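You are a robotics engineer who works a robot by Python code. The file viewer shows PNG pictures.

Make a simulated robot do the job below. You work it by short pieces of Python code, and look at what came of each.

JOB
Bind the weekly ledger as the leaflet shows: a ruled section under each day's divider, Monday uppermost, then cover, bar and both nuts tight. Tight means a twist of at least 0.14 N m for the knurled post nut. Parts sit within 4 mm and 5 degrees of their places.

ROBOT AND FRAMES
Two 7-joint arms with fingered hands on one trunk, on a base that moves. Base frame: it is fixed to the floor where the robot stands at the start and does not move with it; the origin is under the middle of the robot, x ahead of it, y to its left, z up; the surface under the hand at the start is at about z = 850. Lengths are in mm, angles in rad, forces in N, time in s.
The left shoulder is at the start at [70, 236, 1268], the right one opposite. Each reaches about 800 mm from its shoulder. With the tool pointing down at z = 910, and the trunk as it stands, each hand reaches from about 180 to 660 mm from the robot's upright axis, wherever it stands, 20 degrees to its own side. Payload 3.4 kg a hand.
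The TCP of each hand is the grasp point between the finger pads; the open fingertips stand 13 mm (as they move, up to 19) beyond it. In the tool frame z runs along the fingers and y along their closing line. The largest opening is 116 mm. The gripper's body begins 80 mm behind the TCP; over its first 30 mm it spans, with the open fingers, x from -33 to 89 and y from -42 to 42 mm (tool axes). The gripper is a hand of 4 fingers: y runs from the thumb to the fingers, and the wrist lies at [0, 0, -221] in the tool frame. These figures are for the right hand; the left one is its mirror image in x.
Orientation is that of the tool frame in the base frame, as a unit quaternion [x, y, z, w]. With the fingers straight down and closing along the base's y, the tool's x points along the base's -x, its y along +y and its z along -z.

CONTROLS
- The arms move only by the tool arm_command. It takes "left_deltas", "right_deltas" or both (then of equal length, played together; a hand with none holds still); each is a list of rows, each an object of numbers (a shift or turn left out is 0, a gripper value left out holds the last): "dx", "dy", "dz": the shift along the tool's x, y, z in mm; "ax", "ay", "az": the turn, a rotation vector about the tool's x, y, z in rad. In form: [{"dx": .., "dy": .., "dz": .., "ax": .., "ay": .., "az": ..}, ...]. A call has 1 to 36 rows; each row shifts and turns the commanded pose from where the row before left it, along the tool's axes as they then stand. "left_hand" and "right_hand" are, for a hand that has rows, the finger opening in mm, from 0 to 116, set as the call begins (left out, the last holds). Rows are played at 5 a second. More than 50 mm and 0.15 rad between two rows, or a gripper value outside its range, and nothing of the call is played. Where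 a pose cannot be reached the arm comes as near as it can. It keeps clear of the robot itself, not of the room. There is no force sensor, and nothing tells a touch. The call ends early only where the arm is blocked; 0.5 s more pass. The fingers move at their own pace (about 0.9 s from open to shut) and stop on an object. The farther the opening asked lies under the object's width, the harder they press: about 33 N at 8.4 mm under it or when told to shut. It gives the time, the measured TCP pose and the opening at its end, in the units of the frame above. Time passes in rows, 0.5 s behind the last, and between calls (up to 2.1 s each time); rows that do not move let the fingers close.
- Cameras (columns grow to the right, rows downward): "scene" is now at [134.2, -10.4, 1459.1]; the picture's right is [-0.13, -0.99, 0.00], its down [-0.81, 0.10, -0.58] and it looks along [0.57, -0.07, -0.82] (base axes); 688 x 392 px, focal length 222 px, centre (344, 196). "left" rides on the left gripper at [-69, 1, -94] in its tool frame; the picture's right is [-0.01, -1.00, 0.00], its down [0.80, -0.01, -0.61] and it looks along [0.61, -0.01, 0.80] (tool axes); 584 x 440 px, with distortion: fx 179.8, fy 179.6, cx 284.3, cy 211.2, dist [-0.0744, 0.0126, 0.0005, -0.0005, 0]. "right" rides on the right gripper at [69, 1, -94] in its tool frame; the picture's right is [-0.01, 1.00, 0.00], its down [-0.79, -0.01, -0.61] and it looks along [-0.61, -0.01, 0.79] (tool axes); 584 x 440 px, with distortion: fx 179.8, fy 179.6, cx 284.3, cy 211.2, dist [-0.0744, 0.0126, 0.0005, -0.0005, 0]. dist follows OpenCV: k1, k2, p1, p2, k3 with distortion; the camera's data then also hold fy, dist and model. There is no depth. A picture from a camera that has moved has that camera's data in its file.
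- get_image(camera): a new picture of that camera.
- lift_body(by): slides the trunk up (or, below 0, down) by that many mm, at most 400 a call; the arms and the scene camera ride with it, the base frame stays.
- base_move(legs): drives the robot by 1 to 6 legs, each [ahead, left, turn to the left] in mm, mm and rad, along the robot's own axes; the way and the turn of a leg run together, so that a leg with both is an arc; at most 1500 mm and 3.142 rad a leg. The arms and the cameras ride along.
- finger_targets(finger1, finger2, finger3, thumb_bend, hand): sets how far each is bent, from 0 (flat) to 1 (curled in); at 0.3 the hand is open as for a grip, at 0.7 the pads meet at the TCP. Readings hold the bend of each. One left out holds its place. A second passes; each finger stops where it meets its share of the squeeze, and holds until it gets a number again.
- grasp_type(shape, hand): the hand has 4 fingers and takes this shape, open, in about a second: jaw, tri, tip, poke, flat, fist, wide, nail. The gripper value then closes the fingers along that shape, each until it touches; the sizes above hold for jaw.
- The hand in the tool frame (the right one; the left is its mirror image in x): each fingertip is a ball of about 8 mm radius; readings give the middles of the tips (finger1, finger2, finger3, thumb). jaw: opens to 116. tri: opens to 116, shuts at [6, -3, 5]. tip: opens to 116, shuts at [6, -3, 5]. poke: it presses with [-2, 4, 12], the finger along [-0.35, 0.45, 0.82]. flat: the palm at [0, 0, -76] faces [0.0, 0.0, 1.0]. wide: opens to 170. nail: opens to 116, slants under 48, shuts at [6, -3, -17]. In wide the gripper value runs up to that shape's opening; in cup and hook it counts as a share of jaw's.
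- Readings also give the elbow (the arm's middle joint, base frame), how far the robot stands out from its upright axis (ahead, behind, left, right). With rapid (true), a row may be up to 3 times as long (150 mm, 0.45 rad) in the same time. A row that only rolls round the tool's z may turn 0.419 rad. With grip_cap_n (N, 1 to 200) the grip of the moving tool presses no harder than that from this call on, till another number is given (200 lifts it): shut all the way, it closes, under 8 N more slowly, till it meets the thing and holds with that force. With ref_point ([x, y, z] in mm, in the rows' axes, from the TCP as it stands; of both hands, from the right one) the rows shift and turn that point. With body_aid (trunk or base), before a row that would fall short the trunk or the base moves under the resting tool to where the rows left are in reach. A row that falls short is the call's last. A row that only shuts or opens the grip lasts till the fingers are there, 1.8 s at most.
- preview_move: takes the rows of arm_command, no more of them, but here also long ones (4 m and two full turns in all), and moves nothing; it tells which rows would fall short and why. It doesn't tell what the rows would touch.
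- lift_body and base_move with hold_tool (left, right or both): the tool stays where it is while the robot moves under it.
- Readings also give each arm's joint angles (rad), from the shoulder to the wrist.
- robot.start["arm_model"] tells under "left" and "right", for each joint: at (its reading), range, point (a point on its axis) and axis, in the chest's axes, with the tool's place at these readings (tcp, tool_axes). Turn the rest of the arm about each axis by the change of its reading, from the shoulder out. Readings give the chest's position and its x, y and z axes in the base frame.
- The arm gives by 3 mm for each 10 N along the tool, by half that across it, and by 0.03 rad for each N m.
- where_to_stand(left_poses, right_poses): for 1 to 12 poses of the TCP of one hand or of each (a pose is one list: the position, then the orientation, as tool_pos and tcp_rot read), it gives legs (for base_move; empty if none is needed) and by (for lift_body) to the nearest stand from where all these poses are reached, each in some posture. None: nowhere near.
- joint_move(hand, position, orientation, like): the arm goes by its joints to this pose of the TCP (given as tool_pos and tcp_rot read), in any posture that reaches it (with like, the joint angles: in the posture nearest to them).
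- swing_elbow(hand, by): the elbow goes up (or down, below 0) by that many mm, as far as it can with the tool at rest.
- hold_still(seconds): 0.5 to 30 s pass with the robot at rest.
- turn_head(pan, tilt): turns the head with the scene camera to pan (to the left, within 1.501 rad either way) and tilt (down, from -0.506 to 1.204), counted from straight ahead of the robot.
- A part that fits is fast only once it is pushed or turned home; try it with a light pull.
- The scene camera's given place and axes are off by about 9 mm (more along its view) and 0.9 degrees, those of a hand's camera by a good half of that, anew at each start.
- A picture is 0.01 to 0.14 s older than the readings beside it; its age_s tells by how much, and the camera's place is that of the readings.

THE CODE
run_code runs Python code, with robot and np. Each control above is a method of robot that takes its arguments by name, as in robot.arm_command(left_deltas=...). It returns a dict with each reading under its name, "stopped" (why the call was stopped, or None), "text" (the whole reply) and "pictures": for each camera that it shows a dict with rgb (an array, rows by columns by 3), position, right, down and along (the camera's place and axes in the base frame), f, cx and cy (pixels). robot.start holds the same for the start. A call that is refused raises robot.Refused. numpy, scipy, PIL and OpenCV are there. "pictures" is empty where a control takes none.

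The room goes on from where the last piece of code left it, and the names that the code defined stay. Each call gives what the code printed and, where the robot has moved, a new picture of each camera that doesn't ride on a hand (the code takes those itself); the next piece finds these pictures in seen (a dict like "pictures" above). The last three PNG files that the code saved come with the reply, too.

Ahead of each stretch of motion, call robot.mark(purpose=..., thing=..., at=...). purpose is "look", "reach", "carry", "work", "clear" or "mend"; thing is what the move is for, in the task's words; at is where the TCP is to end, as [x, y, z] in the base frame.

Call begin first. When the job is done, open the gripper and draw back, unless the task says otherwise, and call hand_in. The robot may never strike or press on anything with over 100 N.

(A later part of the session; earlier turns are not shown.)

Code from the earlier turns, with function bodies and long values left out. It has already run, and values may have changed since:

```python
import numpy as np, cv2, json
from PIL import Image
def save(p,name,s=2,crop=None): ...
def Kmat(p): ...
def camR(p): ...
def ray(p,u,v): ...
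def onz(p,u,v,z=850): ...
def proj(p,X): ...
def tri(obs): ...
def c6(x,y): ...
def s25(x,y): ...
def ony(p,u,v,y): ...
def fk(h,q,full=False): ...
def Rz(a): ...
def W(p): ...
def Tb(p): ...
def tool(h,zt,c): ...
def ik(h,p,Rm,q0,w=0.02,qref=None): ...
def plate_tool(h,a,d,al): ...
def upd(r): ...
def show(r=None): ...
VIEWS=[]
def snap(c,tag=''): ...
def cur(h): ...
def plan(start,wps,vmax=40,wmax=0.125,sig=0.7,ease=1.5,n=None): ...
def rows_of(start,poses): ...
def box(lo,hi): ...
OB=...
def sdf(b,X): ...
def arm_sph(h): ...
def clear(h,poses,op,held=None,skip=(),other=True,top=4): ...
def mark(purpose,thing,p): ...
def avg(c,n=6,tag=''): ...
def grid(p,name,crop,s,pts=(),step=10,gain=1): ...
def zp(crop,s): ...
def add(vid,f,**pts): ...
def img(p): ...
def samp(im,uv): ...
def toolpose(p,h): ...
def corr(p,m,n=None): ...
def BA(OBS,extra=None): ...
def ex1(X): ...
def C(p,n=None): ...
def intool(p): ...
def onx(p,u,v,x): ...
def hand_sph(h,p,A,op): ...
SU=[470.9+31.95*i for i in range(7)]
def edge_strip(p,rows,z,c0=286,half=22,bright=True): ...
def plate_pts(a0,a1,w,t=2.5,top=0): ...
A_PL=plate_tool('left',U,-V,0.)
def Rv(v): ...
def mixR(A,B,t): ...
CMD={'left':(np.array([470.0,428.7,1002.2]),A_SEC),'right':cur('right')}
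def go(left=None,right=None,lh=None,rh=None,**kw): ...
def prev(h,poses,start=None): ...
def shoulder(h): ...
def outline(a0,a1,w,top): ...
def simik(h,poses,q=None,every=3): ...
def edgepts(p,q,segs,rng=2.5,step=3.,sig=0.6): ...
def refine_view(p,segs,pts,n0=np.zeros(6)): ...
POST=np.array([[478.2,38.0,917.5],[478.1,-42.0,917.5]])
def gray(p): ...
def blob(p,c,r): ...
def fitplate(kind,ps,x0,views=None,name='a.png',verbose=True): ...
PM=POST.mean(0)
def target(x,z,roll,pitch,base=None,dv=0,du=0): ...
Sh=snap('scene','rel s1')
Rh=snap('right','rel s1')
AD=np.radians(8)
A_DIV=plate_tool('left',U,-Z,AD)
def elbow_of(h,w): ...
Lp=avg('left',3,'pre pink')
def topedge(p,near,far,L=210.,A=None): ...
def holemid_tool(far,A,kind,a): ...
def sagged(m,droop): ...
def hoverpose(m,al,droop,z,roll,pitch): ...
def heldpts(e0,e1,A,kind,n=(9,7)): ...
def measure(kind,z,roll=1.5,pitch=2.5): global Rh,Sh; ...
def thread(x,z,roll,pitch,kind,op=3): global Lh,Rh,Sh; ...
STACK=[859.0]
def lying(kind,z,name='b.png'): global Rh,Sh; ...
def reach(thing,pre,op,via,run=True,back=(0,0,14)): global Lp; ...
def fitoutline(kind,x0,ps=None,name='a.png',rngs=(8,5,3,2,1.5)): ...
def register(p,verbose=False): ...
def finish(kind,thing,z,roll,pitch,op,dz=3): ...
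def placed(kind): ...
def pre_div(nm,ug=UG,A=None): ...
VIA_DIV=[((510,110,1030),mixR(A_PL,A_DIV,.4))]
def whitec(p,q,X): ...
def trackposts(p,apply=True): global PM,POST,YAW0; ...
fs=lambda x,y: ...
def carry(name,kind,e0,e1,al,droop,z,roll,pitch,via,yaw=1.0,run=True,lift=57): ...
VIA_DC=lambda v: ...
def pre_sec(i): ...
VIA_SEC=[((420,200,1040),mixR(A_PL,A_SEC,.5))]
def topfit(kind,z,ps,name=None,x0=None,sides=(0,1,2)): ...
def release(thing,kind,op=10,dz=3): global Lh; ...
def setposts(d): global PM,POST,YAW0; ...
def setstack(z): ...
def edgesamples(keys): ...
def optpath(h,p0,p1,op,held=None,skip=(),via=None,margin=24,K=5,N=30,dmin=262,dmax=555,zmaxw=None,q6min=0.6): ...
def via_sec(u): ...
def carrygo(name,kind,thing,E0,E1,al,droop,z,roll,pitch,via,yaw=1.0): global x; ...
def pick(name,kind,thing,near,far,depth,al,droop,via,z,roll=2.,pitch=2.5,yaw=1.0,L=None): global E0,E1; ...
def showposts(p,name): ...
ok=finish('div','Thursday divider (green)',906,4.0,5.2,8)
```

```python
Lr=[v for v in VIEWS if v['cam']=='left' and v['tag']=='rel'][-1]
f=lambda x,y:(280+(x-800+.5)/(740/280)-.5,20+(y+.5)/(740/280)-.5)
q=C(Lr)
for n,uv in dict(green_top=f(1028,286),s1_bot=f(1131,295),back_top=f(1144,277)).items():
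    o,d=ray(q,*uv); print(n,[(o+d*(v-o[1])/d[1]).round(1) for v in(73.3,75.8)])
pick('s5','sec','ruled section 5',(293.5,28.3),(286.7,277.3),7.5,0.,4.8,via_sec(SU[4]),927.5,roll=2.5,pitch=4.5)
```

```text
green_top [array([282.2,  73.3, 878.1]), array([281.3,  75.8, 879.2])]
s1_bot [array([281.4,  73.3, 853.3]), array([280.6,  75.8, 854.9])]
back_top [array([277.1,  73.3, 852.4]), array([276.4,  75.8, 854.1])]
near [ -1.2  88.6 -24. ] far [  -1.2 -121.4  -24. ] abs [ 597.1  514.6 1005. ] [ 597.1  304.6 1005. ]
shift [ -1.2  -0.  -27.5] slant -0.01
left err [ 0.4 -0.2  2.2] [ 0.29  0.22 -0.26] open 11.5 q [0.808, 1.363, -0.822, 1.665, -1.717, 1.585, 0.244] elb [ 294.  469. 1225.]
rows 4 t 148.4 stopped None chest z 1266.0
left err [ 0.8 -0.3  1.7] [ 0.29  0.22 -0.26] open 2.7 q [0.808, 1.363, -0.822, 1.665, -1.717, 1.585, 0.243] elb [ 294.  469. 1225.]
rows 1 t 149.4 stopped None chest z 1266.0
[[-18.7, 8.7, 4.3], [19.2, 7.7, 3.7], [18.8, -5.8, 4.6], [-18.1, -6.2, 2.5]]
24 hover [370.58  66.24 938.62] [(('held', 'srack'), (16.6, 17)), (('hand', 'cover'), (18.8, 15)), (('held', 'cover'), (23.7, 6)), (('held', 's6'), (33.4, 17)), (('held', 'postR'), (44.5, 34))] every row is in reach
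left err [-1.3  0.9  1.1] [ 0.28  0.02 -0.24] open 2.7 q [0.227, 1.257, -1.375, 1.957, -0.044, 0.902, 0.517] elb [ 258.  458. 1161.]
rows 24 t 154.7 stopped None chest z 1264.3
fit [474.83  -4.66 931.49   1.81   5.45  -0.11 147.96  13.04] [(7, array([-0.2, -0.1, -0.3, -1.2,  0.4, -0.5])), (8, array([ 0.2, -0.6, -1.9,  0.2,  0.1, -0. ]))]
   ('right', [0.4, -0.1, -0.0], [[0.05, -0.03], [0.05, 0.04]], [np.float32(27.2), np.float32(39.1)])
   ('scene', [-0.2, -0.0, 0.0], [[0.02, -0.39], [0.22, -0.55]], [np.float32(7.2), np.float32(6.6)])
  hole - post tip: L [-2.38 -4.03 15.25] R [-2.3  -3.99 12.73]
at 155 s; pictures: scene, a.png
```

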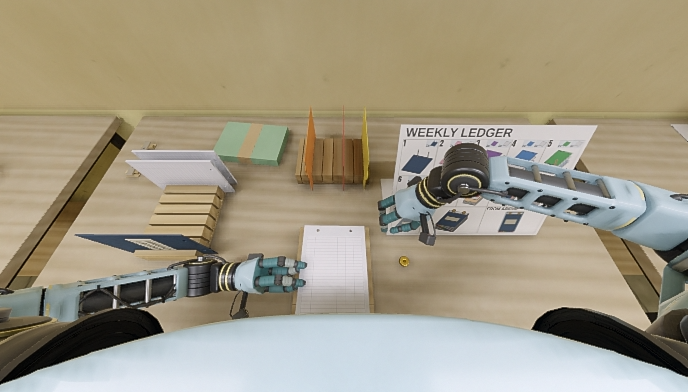

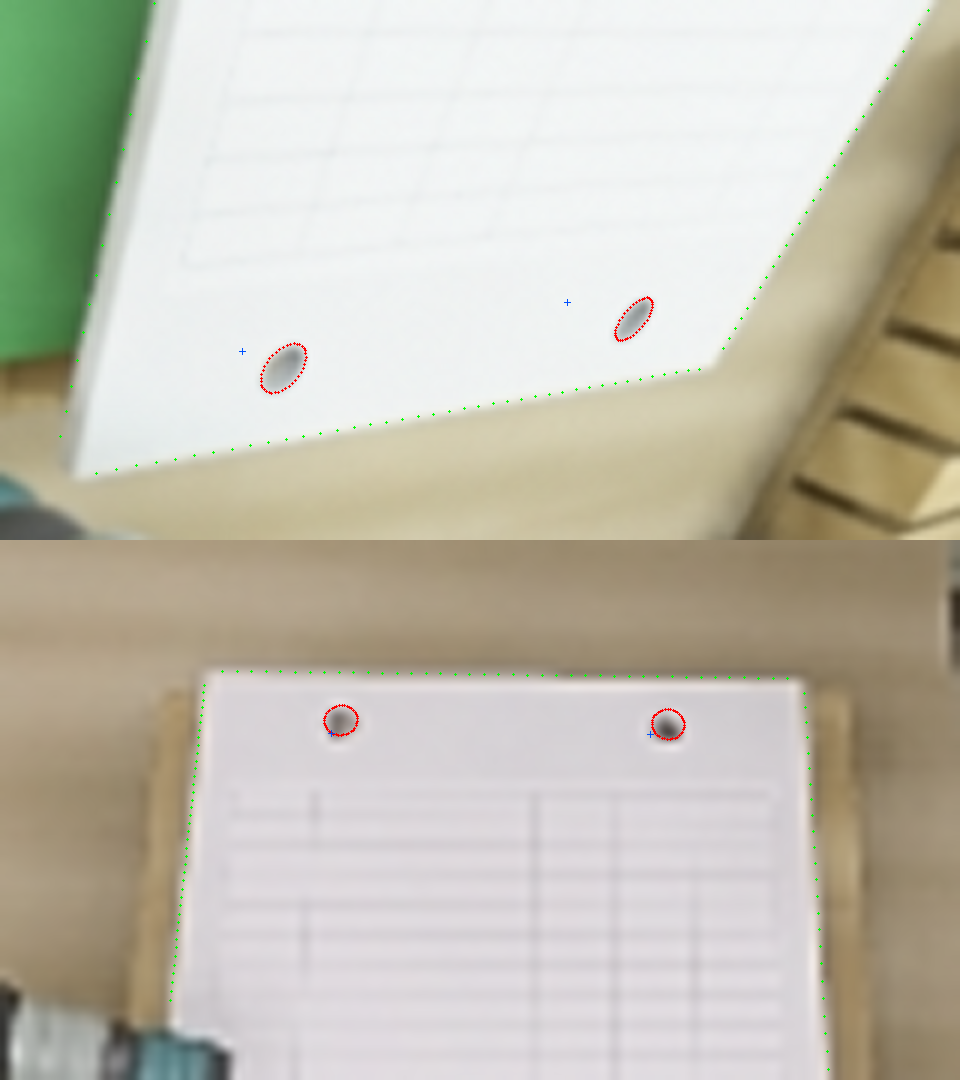

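```python
ok=finish('sec','ruled section 5',908.5,2.5,5.3,11); print(ok)
if ok: pl=reach('Wednesday divider (yellow)',pre_div('yellow',720.),8,VIA_DIV,back=(-8,0,14))
```

```text
TCP [373.1  70.5 916.2] wrist [369.9 291.4 910.1] [(('hand', 'stack'), (4.4, 0)), (('hand', 'frame'), (7.2, 0)), (('hand', 'table'), (9.6, 0))]
left err [-2.1  1.1  0.2] [ 0.32  0.22 -0.34] open 2.5 q [0.222, 1.208, -1.381, 1.864, -0.058, 0.937, 0.511] elb [ 259.  452. 1147.]
rows 7 t 157.2 stopped None chest z 1264.3
outline [477.9  -0.2 906.2   3.7   5.5  -0.3] holes [[0.9, 0.4, -8.7], [0.5, 0.6, -13.9]]
left err [-1.9  1.3  0.4] [ 0.27  0.13 -0.08] open 12.2 q [0.119, 1.328, -1.4, 1.895, -0.024, 1.026, 0.375] elb [ 241.  466. 1173.]
rows 4 t 158.6 stopped None chest z 1264.3
colour steps: left, far, across [ 2. 12. 72.]
False
at 159 s; pictures: scene, a.png, b.png
```

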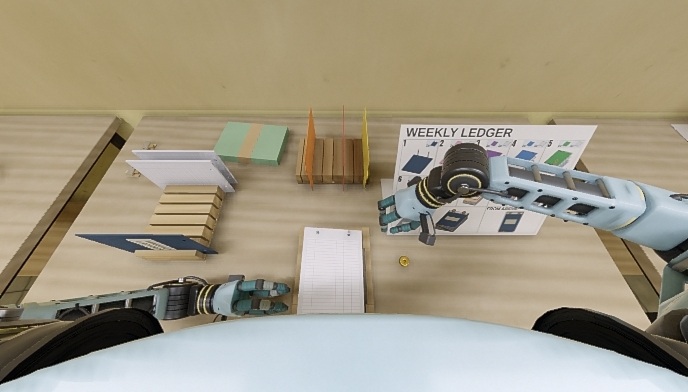

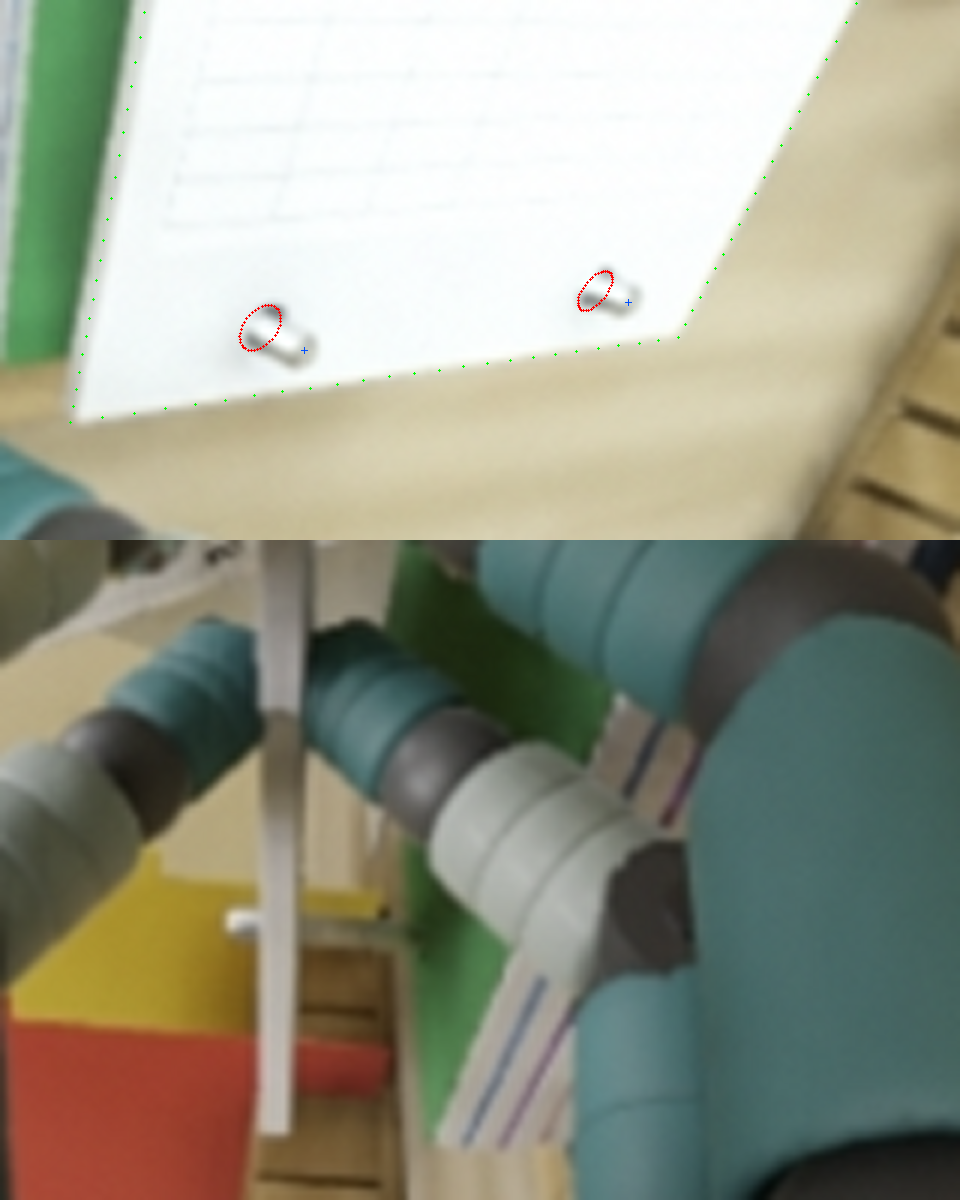

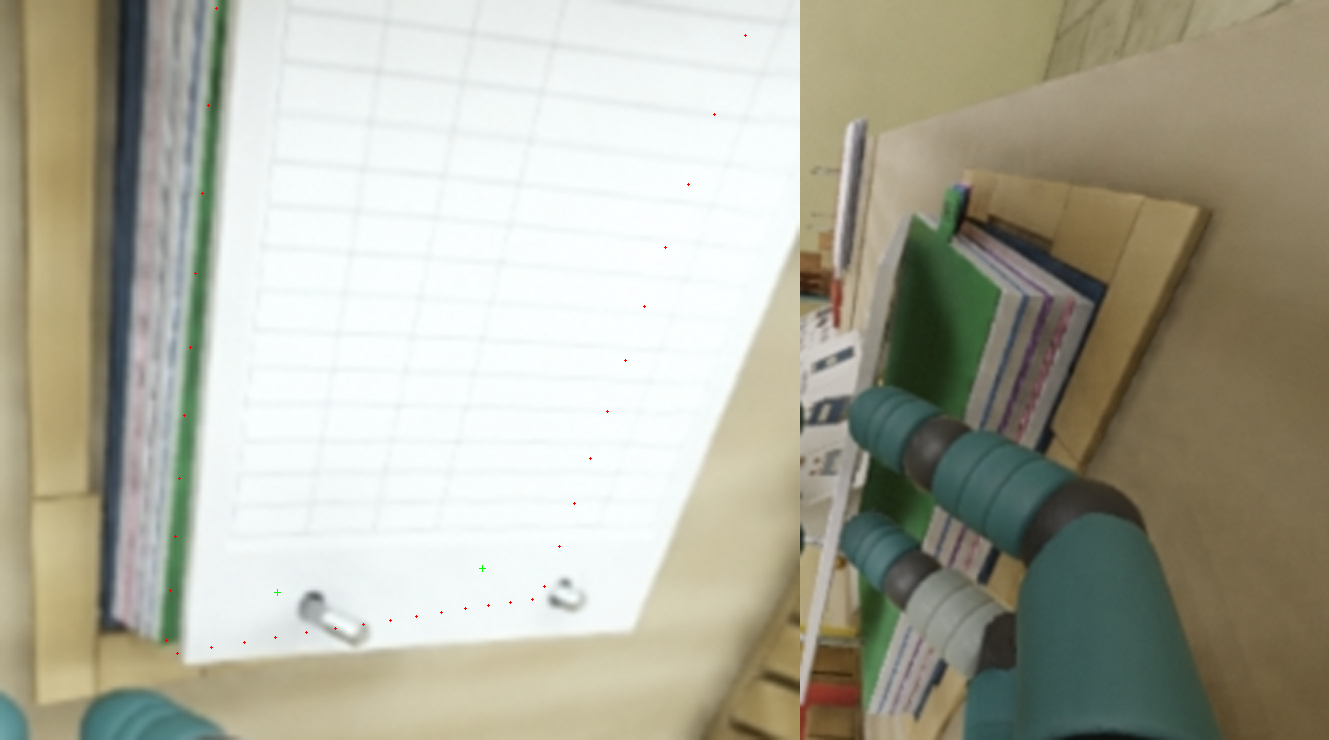

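```python
x=fitoutline('sec',np.r_[PM[:2],904,11,-3,0]); 
hi=np.array([[-3,58,0],[-41,58,0]])@Rv(x[3:6]).T+x[:3]; print(hi)
def press_pose(pt,tilt=55):
    """tool pose whose two lower fingertips (shut) have their undersides at pt (their middle)"""
    A=Rv([tilt,0,0])@A_PL; return np.array(pt,float)+[0,0,8]-A@np.array([0,-8,4.]),A
Pa=press_pose(hi.mean(0)+[0,0,10]); Pb=press_pose(hi.mean(0)+[0,0,-14])
pl=plan(CMD['left'],[((365,105,960),mixR(CMD['left'][1],Pa[1],.35)),(Pa[0]+[-15,8,18],mixR(CMD['left'][1],Pa[1],.9)),Pa+(15,),Pb+(7,)])
OB['hung']=(x[:3]+Rv(x[3:6])@[-92,0,-2.5],Rv(x[3:6]),np.array([105,74,2.5]))
print(len(pl),clear('left',pl[1:-4],2),clear('left',pl[-1:],2,skip=('hung',)),prev('left',pl)); simik('left',pl,every=2); del OB['hung']
```

```text
outline [477.1  -0.9 903.4  11.4  -1.4   0.2] holes [[-0.5, -1.1, -6.2], [0.3, 0.5, -21.9]]
[[473.79  55.94 914.82]
 [435.8   55.92 913.86]]
14 [(('hand', 'hung'), (6.8, 8)), (('hand', 'postL'), (12.8, 8)), (('hand', 'cover'), (17.5, 2)), (('hand', 'stack'), (38.4, 8))] [(('hand', 'postL'), (-6.1, 0)), (('hand', 'stack'), (15.6, 0)), (('hand', 'frame'), (44.9, 0)), (('hand', 'table'), (49.4, 0))] every row is in reach
0 [332. 106. 924.] [ 0.01 -1.   -0.01] [ 0.14  1.36 -1.39  1.94 -0.04  0.98  0.42] 0.0 0.0 [ 238.  469. 1181.] [330. 328. 927.]
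2 [358. 105. 950.] [ 0.   -0.97 -0.24] [ 0.23  1.55 -1.32  2.2  -0.18  0.71  0.66] 0.0 0.0 [ 236.  480. 1233.] [ 357.  319. 1004.]
4 [389.  91. 959.] [-0.   -0.88 -0.47] [ 0.33  1.57 -1.21  2.36 -0.69  0.5   1.3 ] 0.0 0.0 [ 239.  481. 1243.] [ 389.  286. 1063.]
6 [422.  70. 958.] [-0.   -0.74 -0.67] [ 0.51  1.42 -1.16  2.42 -1.49  0.62  2.22] 0.0 0.0 [ 264.  474. 1211.] [ 423.  235. 1106.]
8 [447.  56. 948.] [-0.   -0.61 -0.79] [ 0.62  1.21 -1.17  2.39 -1.8   0.87  2.57] 0.0 0.0 [ 301.  454. 1172.] [ 448.  191. 1123.]
10 [455.  52. 932.] [-0.   -0.57 -0.82] [ 0.63  1.14 -1.19  2.34 -1.88  0.93  2.62] 0.0 0.0 [ 312.  444. 1158.] [ 455.  179. 1113.]
12 [455.  52. 918.] [ 0.   -0.57 -0.82] [ 0.61  1.12 -1.21  2.31 -1.9   0.9   2.6 ] 0.0 0.0 [ 311.  442. 1154.] [ 455.  179. 1100.]
13 [455.  52. 916.] [ 0.   -0.57 -0.82] [ 0.61  1.12 -1.21  2.3  -1.91  0.9   2.6 ] 0.0 0.0 [ 311.  442. 1153.] [ 455.  179. 1098.]
at 159 s; pictures: scene, a.png
```

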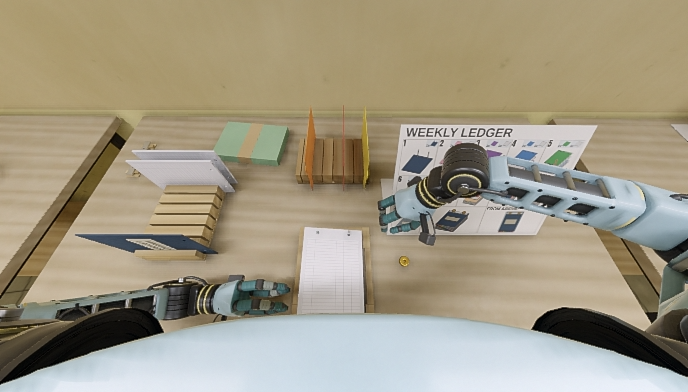

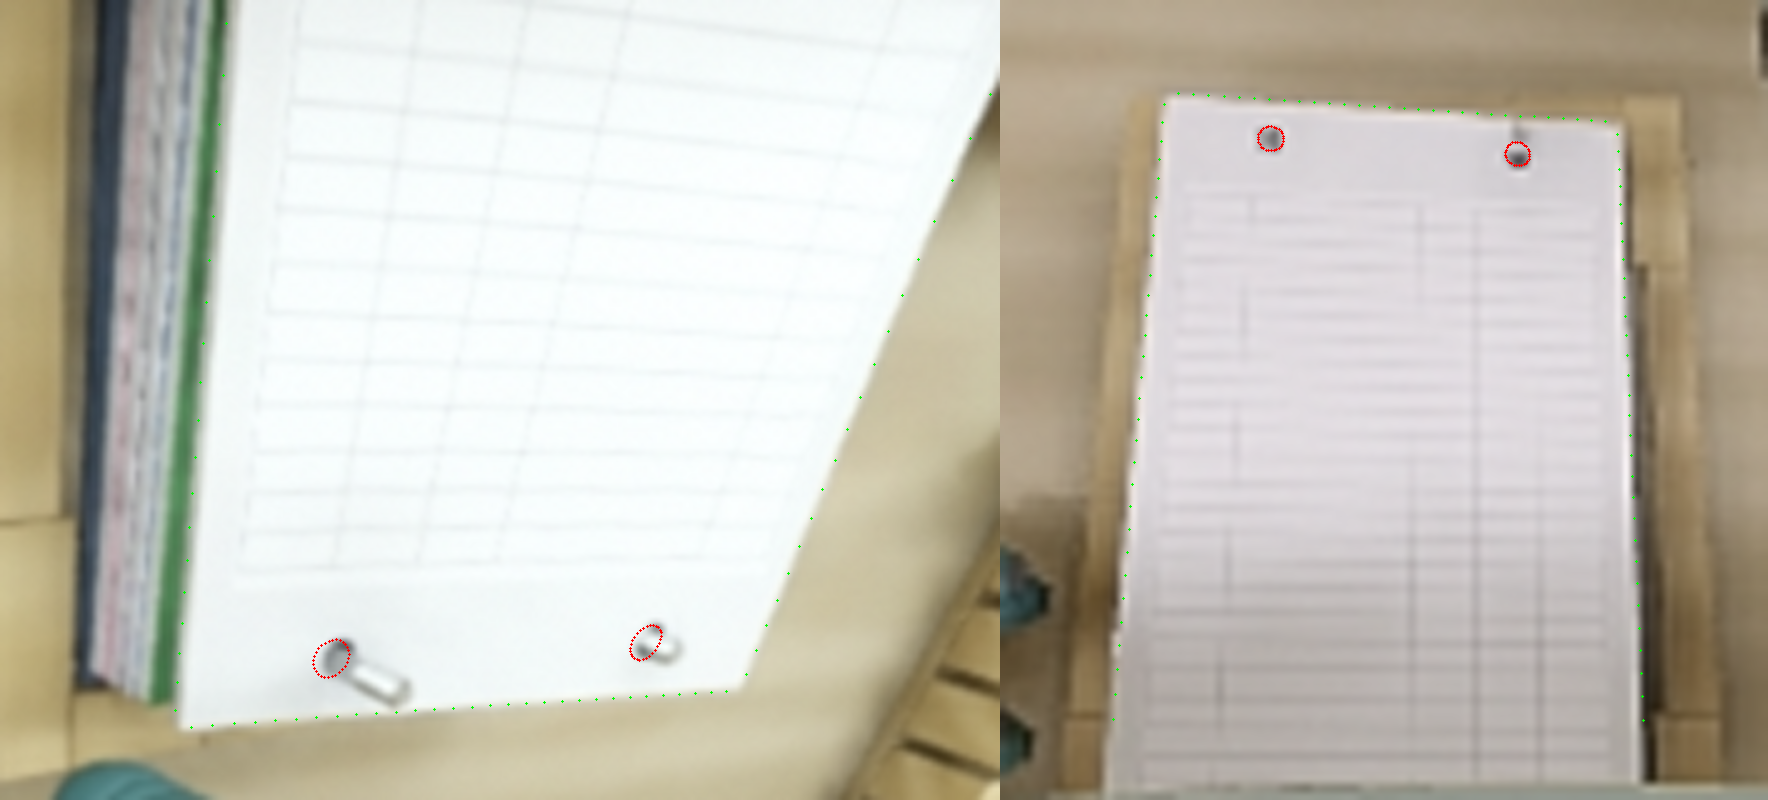

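```python
hi=np.array([[-24,61,0],[-62,61,0]])@Rv(x[3:6]).T+x[:3]; print(hi)
Pa=press_pose(hi.mean(0)+[0,0,10],48); Pb=press_pose(hi.mean(0)+[0,0,-17],48)
pl=plan(CMD['left'],[((355,102,958),mixR(CMD['left'][1],Pa[1],.35)),(Pa[0]+[-12,8,18],mixR(CMD['left'][1],Pa[1],.9)),Pa+(15,),Pb+(7,)])
OB['hung']=(x[:3]+Rv(x[3:6])@[-92,0,-2.5],Rv(x[3:6]),np.array([105,74,2.5]))
c1=clear('left',pl[1:-5],2);c2=clear('left',pl[-5:],2,skip=('hung',)); t=prev('left',pl); print(len(pl),c1,c2,t); del OB['hung']
assert c2[0][1][0]>8 and c1[0][1][0]>5 and t.startswith('every')
mark('mend','ruled section 5',Pb[0]); go(left=pl,lh=2); Lh=snap('left','press')
print(lying('sec',STACK[-1]))
```

```text
[[452.78  58.87 914.88]
 [414.79  58.85 913.92]]
14 [(('hand', 'hung'), (9.7, 7)), (('hand', 'cover'), (21.7, 2)), (('hand', 'postL'), (28.0, 7)), (('hand', 'table'), (40.1, 0))] [(('hand', 'stack'), (12.6, 4)), (('hand', 'postL'), (15.2, 4)), (('hand', 'frame'), (41.9, 4)), (('hand', 'table'), (46.4, 4))] every row is in reach
left err [-2.4 -0.6  1.2] [ 0.12 -0.08 -0.32] open 0.0 q [0.517, 1.244, -1.236, 2.344, -1.817, 0.691, 2.436] elb [ 289.  457. 1173.]
rows 14 t 162.0 stopped None chest z 1264.7
colour steps: left, far, across [98. 83. 78.]
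False
at 162 s; pictures: scene, b.png
```

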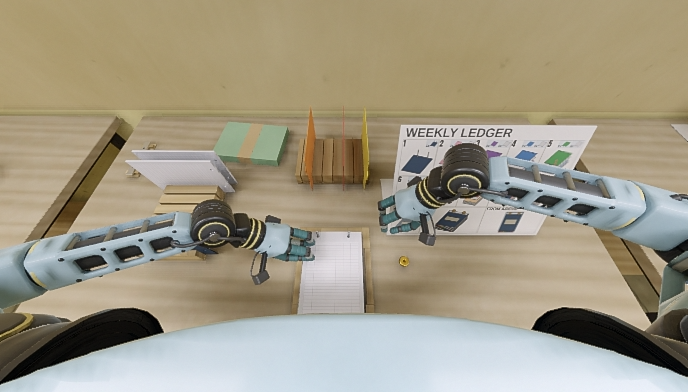

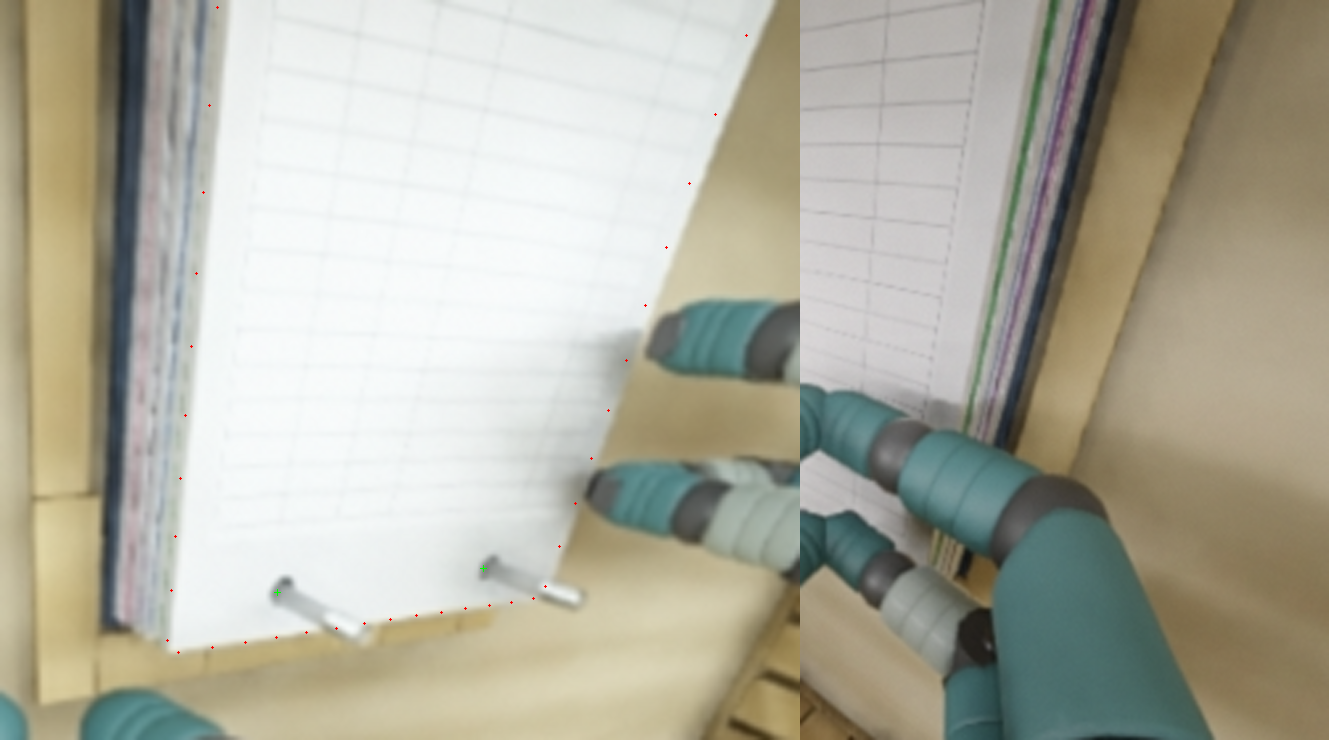

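```python
topfit('sec',STACK[-1],[Rh,Sh])
def reach(thing,pre,op,via,run=True,back=(0,0,14),first=None):
    global Lp
    s=CMD['left'] if first is None else first[:2]
    mid=optpath('left',s,(pre[0]+back,pre[1]),op,via=via,margin=28)
    pl=plan(CMD['left'],([] if first is None else [first])+mid+[pre+(14,)]); c=clear('left',pl[1:],op,top=4); t=prev('left',pl); print(len(pl),c,t)
    if not run or c[0][1][0]<9 or not t.startswith('every row is in reach'): simik('left',pl); return None
    mark('reach',thing,pre[0]-[0,0,27]); go(left=pl,lh=op); Lp=avg('left',3,'pre')
    Image.fromarray(np.hstack([grid(Lp,None,(255,0,330,70),8),grid(Lp,None,(255,235,330,305),8),cv2.resize(grid(Lp,None,(140,0,440,320),2,step=0),(525,560))])).save('c.png'); return pl
p,A=CMD['left']
pl=reach('Wednesday divider (yellow)',pre_div('yellow',720.),8,[((560,40,1040),mixR(A,A_DIV,.5))],back=(-8,0,14),first=(p+[0,6,36],A,25))
```

```text
top sheet: holes off [-0.5  0.9] yaw -0.17 centre off [-0.5  1.2] res 0.66
13 [(('hand', 'yellow'), (11.9, 11)), (('hand', 'postL'), (23.5, 0)), (('hand', 'red'), (27.2, 6)), (('hand', 'leaflet'), (33.4, 9))] every row is in reach
left err [ 0.  -1.7  0.6] [ 0.01  0.06 -0.33] open 7.4 q [1.415, -0.124, -1.34, 0.873, -1.969, 1.578, 2.529] elb [ 489.  143. 1234.]
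rows 13 t 165.7 stopped None chest z 1268.3
at 166 s; pictures: scene, c.png
```

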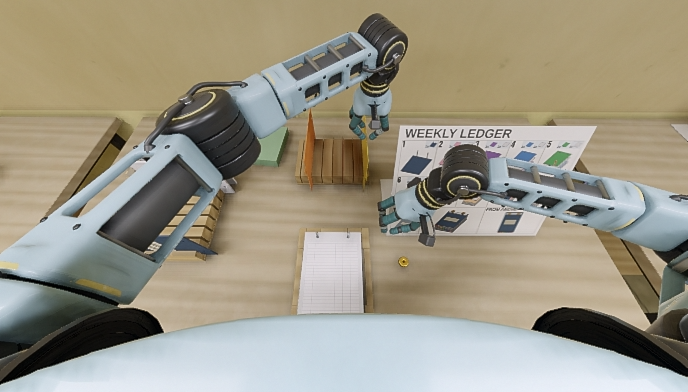

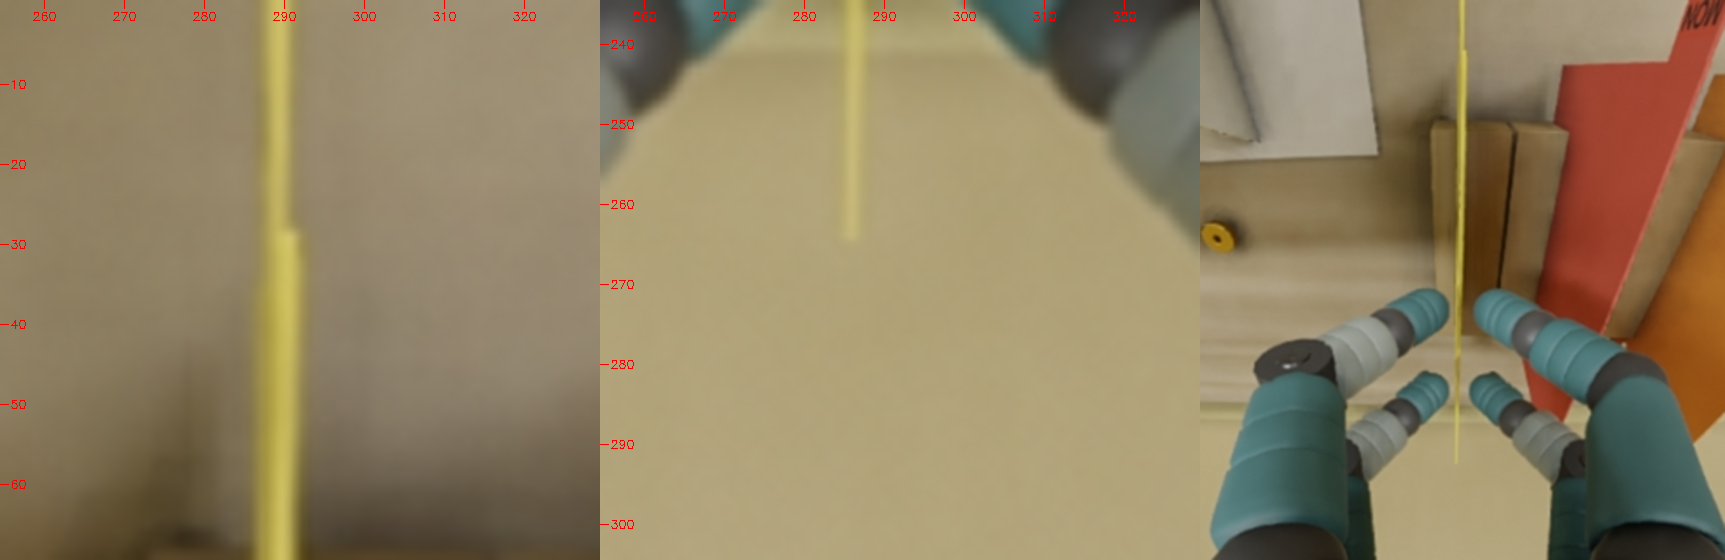

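```python
LY=Lp; print(LY['id'])
pick('yellow','div','Wednesday divider (yellow)',(290.4,28.2),(285.8,264.6),8.0,AD,5.2,[((630,-62,1075),A_DIV),((500,-45,1090),mixR(A_DIV,A_PL,.05)),((440,90,1050),mixR(A_DIV,A_PL,.5))],926,roll=3.5,pitch=6.3)
```

```text
113
near [-88.   -0.6 -25.6] far [122.    0.  -25.6] abs [ 632.   -89.8 1004.4] [ 842.   -89.2 1004.4]
shift [  0.   -0.3 -29.6] slant -0.17
left err [-0.9 -0.7  0.1] [ 0.15 -0.03 -0.32] open 7.4 q [1.365, -0.129, -1.37, 0.855, -1.99, 1.524, 2.527] elb [ 490.  147. 1219.]
rows 4 t 167.0 stopped None chest z 1268.3
left err [-0.9 -1.   0. ] [ 0.01  0.06 -0.33] open 0.7 q [1.365, -0.127, -1.37, 0.855, -1.99, 1.522, 2.525] elb [ 490.  147. 1219.]
rows 1 t 168.1 stopped None chest z 1268.3
[[-19.3, 5.3, 4.0], [19.1, 5.8, 3.5], [19.0, -5.8, 4.0], [-17.2, -5.2, 2.7]]
20 hover [370.52  65.42 943.63] [(('held', 'drack'), (17.5, 13)), (('hand', 'cover'), (21.8, 25)), (('held', 'red'), (24.6, 6)), (('hand', 'leaflet'), (29.8, 0)), (('held', 'other'), (33.1, 10))] every row is in reach
left err [-3.8  1.6  2. ] [ 0.37  0.17 -0.38] open 0.7 q [-0.129, 1.286, -1.072, 2.042, 0.016, 0.803, 0.442] elb [ 225.  463. 1164.]
rows 20 t 173.4 stopped None chest z 1267.8
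fit [477.21  -0.49 928.27   3.43   7.31  -0.68 147.62  12.99] [(7, array([-0.3, -0. , -0.2, -1.3,  0.4, -0.1])), (9, array([-0.2, -0.9,  0.3,  0.6, -0.1,  0.1]))]
   ('right', [0.3, -0.1, -0.0], [[0.11, -0.01], [0.36, 0.03]], [np.float32(34.2), np.float32(40.0)])
   ('scene', [-0.2, 0.0, 0.0], [[-0.03, -0.34], [0.15, -0.4]], [np.float32(7.1), np.float32(6.0)])
  hole - post tip: L [ 0.49  0.09 13.12] R [-0.41  0.24  8.42]
at 173 s; pictures: scene, a.png
```

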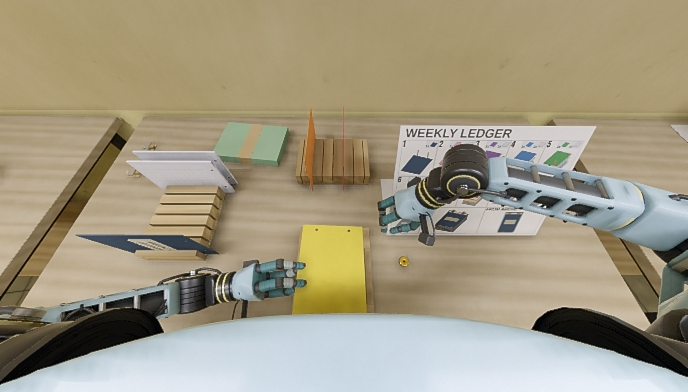

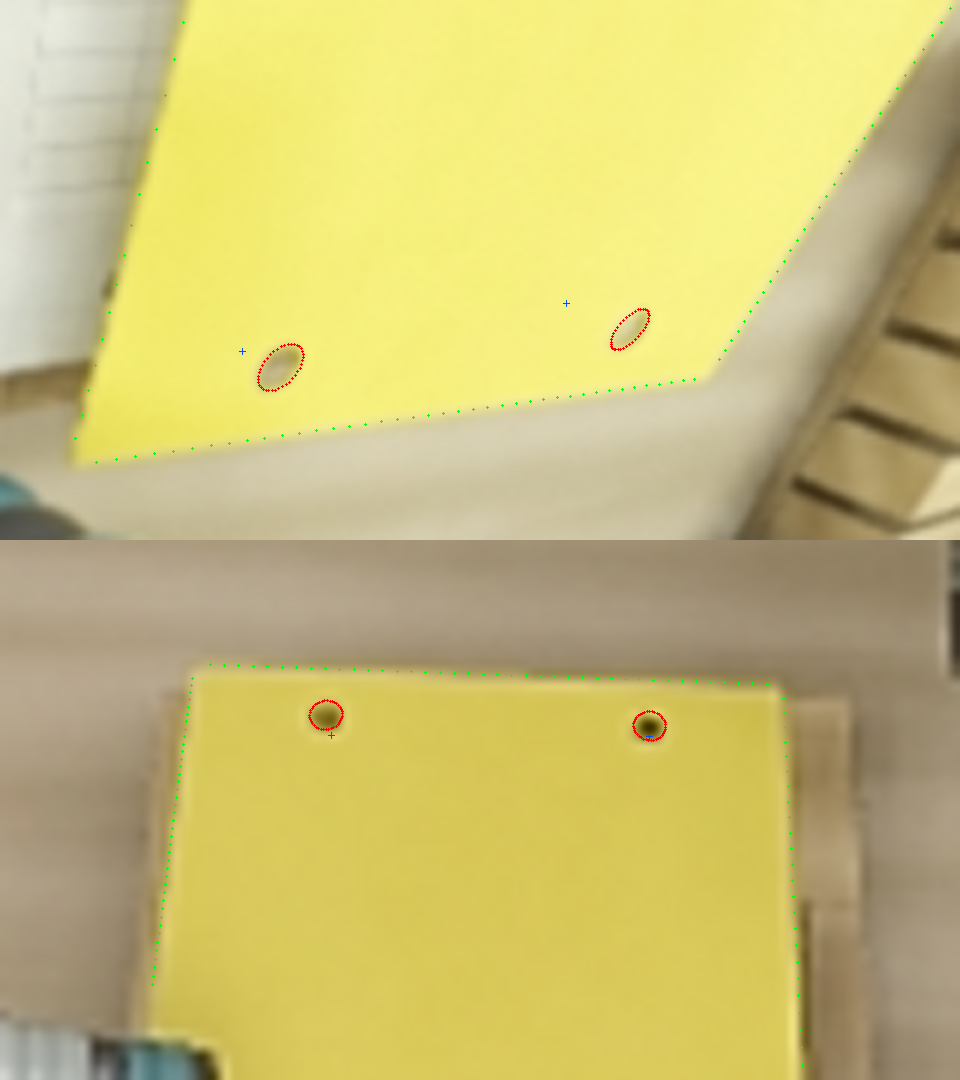

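```python
print(clear('left',[target(x,906,3.4,7.3)],8,top=2))
ok=finish('div','Wednesday divider (yellow)',906,3.4,7.3,8); print(ok)
if ok:
    trackposts(Rh,False); pl=reach('ruled section 6',pre_sec(6),11,VIA_SEC)
```

```text
[(('hand', 'stack'), (2.4, 0)), (('hand', 'frame'), (12.1, 0))]
TCP [370.   64.5 921.3] wrist [333.6 282.4 918.2] [(('hand', 'stack'), (1.2, 0)), (('hand', 'frame'), (10.9, 0)), (('hand', 'table'), (14.8, 0))]
left err [-2.   1.4  2.1] [ 0.3  -0.41 -0.38] open 0.8 q [-0.124, 1.215, -1.086, 1.951, -0.012, 0.829, 0.431] elb [ 225.  453. 1147.]
rows 7 t 175.3 stopped None chest z 1267.3
outline [478.3  -1.3 910.9   1.8   5.8  -0.2] holes [[1.2, -0.7, -5.3], [1.1, -0.7, -7.8]]
left err [-2.8  0.2  2.4] [ 0.3  -0.08 -0.38] open 8.5 q [-0.26, 1.342, -1.087, 1.974, 0.068, 0.939, 0.267] elb [ 213.  467. 1183.]
rows 4 t 176.7 stopped None chest z 1268.5
colour steps: left, far, across [64. 72. 20.]
top sheet: holes off [-1.4  2.1] yaw 0.44 centre off [-1.4  1.3] res 0.53
True
post shift [[0.08, 4.42], [-0.77, 1.31]] [(15, 67), (26, 106)]
21 [(('hand', 's6'), (13.6, 19)), (('hand', 's7'), (16.9, 19)), (('hand', 'cover'), (26.7, 3)), (('hand', 'table'), (42.8, 0))] every row is in reach
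left err [ 0.5 -0.1  0.9] [ 0.    0.   -0.26] open 12.2 q [-0.682, 2.183, 0.222, 1.518, -1.018, 1.101, 0.093] elb [ 349.  429. 1377.]
rows 21 t 181.5 stopped None chest z 1268.8
at 181 s; pictures: scene, a.png, b.png, c.png
```

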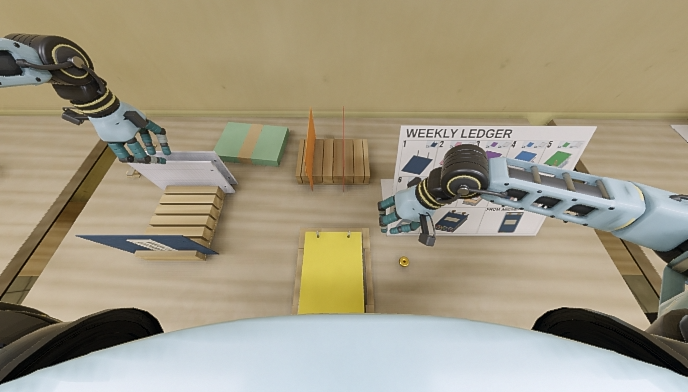

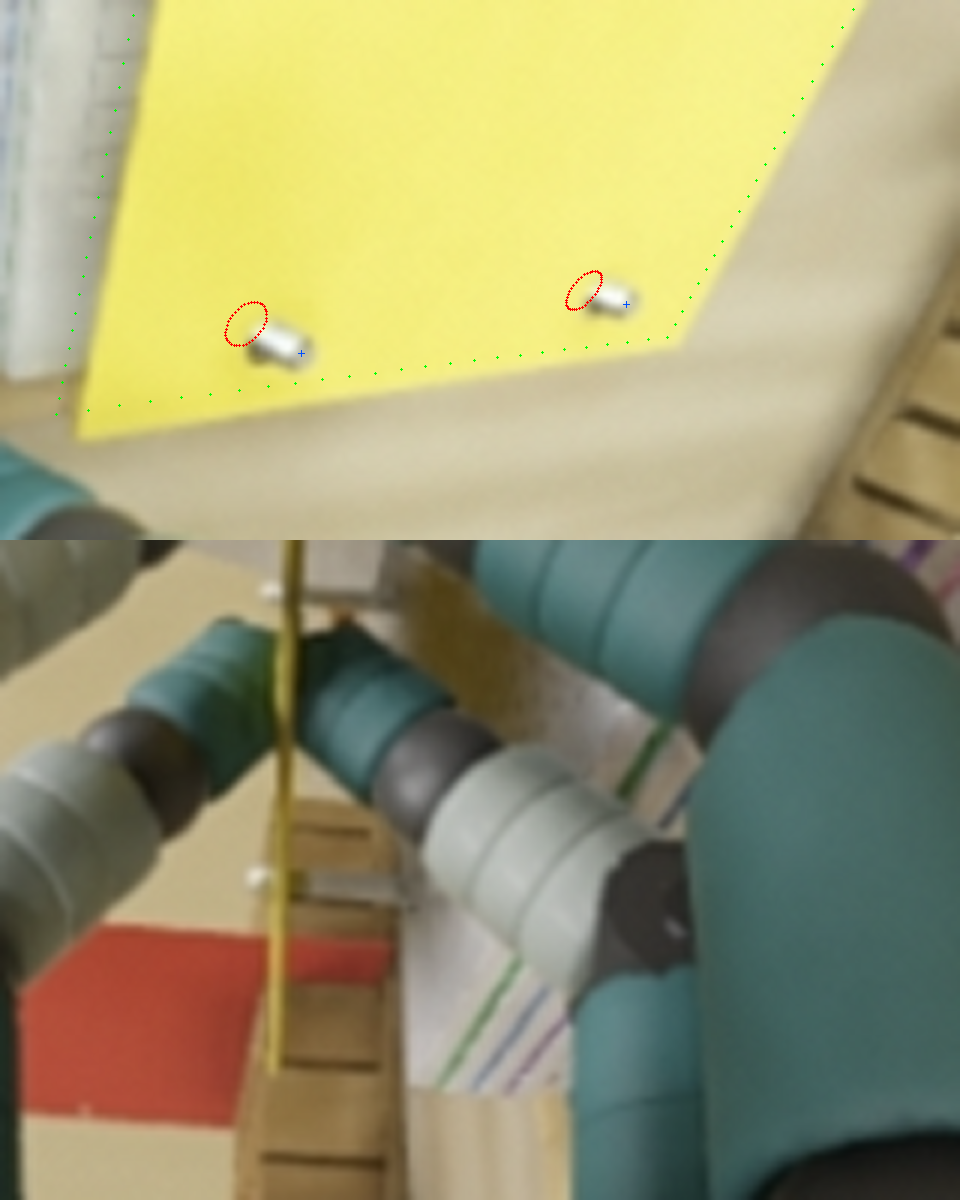

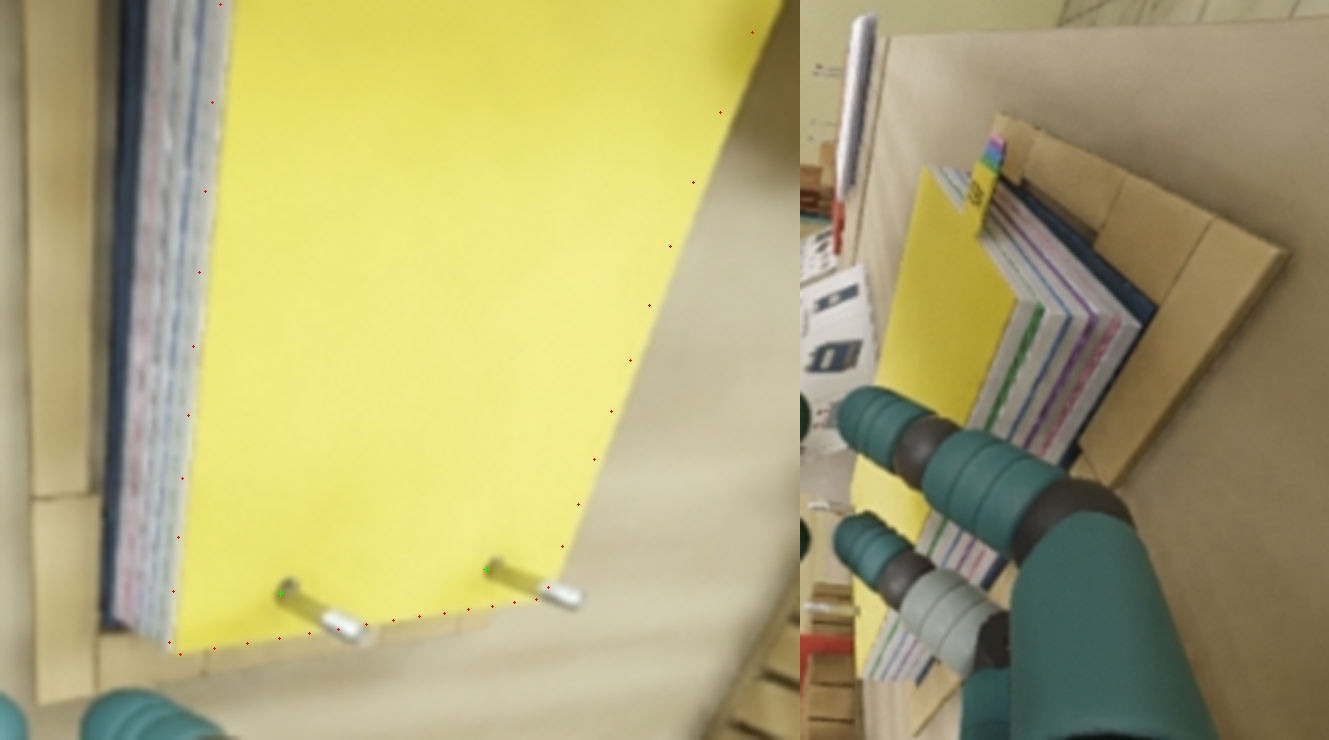

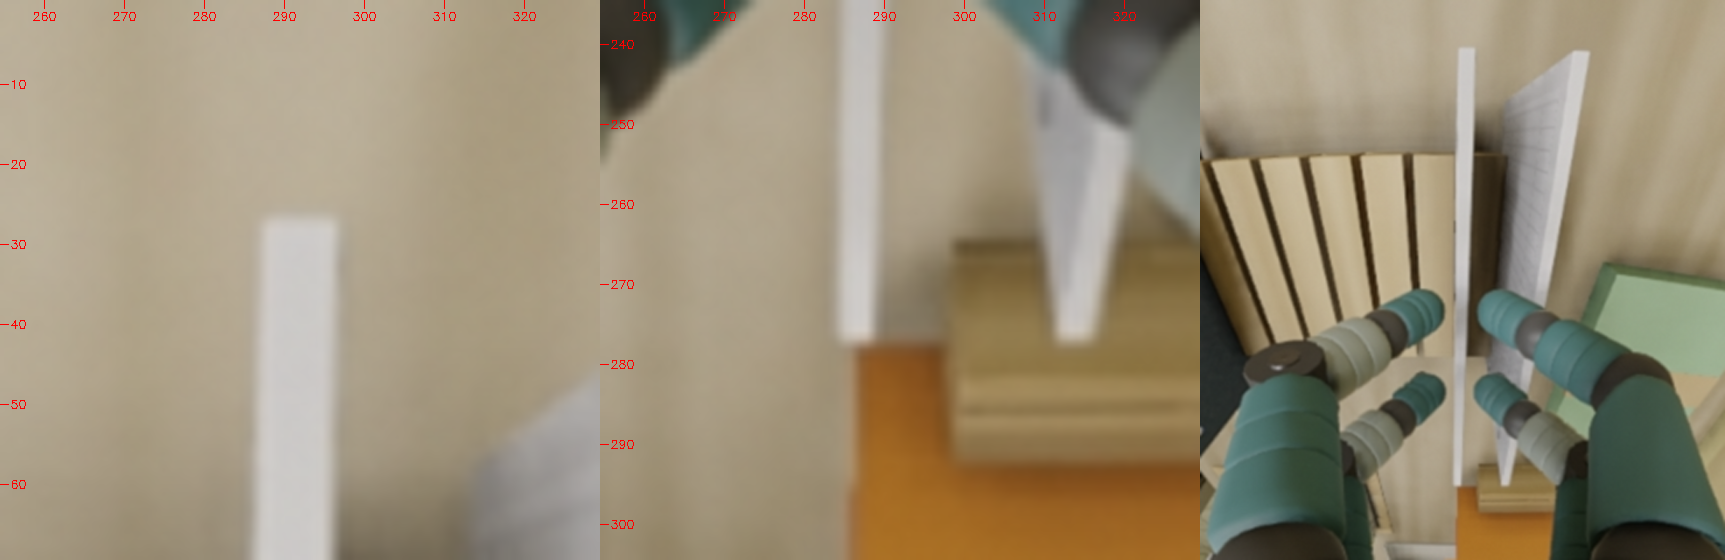

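```python
setposts([[-0.7,1.35],[-0.9,1.35]])
pick('s6','sec','ruled section 6',(291.9,26.4),(286.5,277.2),7.5,0.,4.6,via_sec(SU[5]),927,roll=2.5,pitch=6.0)
```

```text
near [ -0.4  89.4 -25.5] far [   0.1 -120.6  -25.5] abs [ 629.8  515.4 1003.5] [ 630.4  305.4 1003.5]
shift [ -0.2  -0.  -29. ] slant -0.15
left err [-0.7 -1.5  1.4] [ 0.06  0.09 -0.26] open 12.2 q [-0.764, 2.187, 0.23, 1.51, -1.021, 1.031, 0.094] elb [ 359.  426. 1368.]
rows 4 t 182.7 stopped None chest z 1268.8
left err [-1.2 -1.6  1.8] [ 0.16  0.03 -0.26] open 1.7 q [-0.757, 2.185, 0.227, 1.515, -1.025, 1.031, 0.098] elb [ 358.  428. 1362.]
rows 1 t 184.4 stopped None chest z 1268.8
[[-19.0, 8.1, 3.6], [19.0, 7.7, 3.8], [19.1, -6.4, 4.5], [-18.7, -5.7, 2.7]]
24 hover [371.69  66.12 940.9 ] [(('held', 'srack'), (15.8, 17)), (('hand', 'cover'), (18.6, 15)), (('held', 'cover'), (24.9, 7)), (('held', 's7'), (34.4, 17)), (('held', 'postR'), (41.6, 34))] every row is in reach
left err [-3.3 -0.1  0.7] [ 0.17  0.19 -0.18] open 1.8 q [-0.129, 1.213, -0.969, 1.962, -0.216, 0.915, 0.686] elb [ 228.  456. 1151.]
rows 24 t 190.4 stopped None chest z 1268.6
fit [475.07  -1.91 932.39   1.3    6.89   0.16 147.71  12.73] [(8, array([-0.2, -0.1, -0.2, -0.6,  0.2, -0.4])), (9, array([ 0. , -1. ,  0. ,  0.7,  0. ,  0.1]))]
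   ('right', [0.5, -0.1, -0.0], [[0.04, -0.05], [0.09, 0.04]], [np.float32(32.2), np.float32(39.6)])
   ('scene', [-0.2, -0.0, 0.0], [[-0.01, -0.66], [0.19, -0.63]], [np.float32(5.9), np.float32(6.6)])
  hole - post tip: L [-2.49 -1.27 15.81] R [-2.07 -1.25 13.98]
at 190 s; pictures: scene, a.png
```

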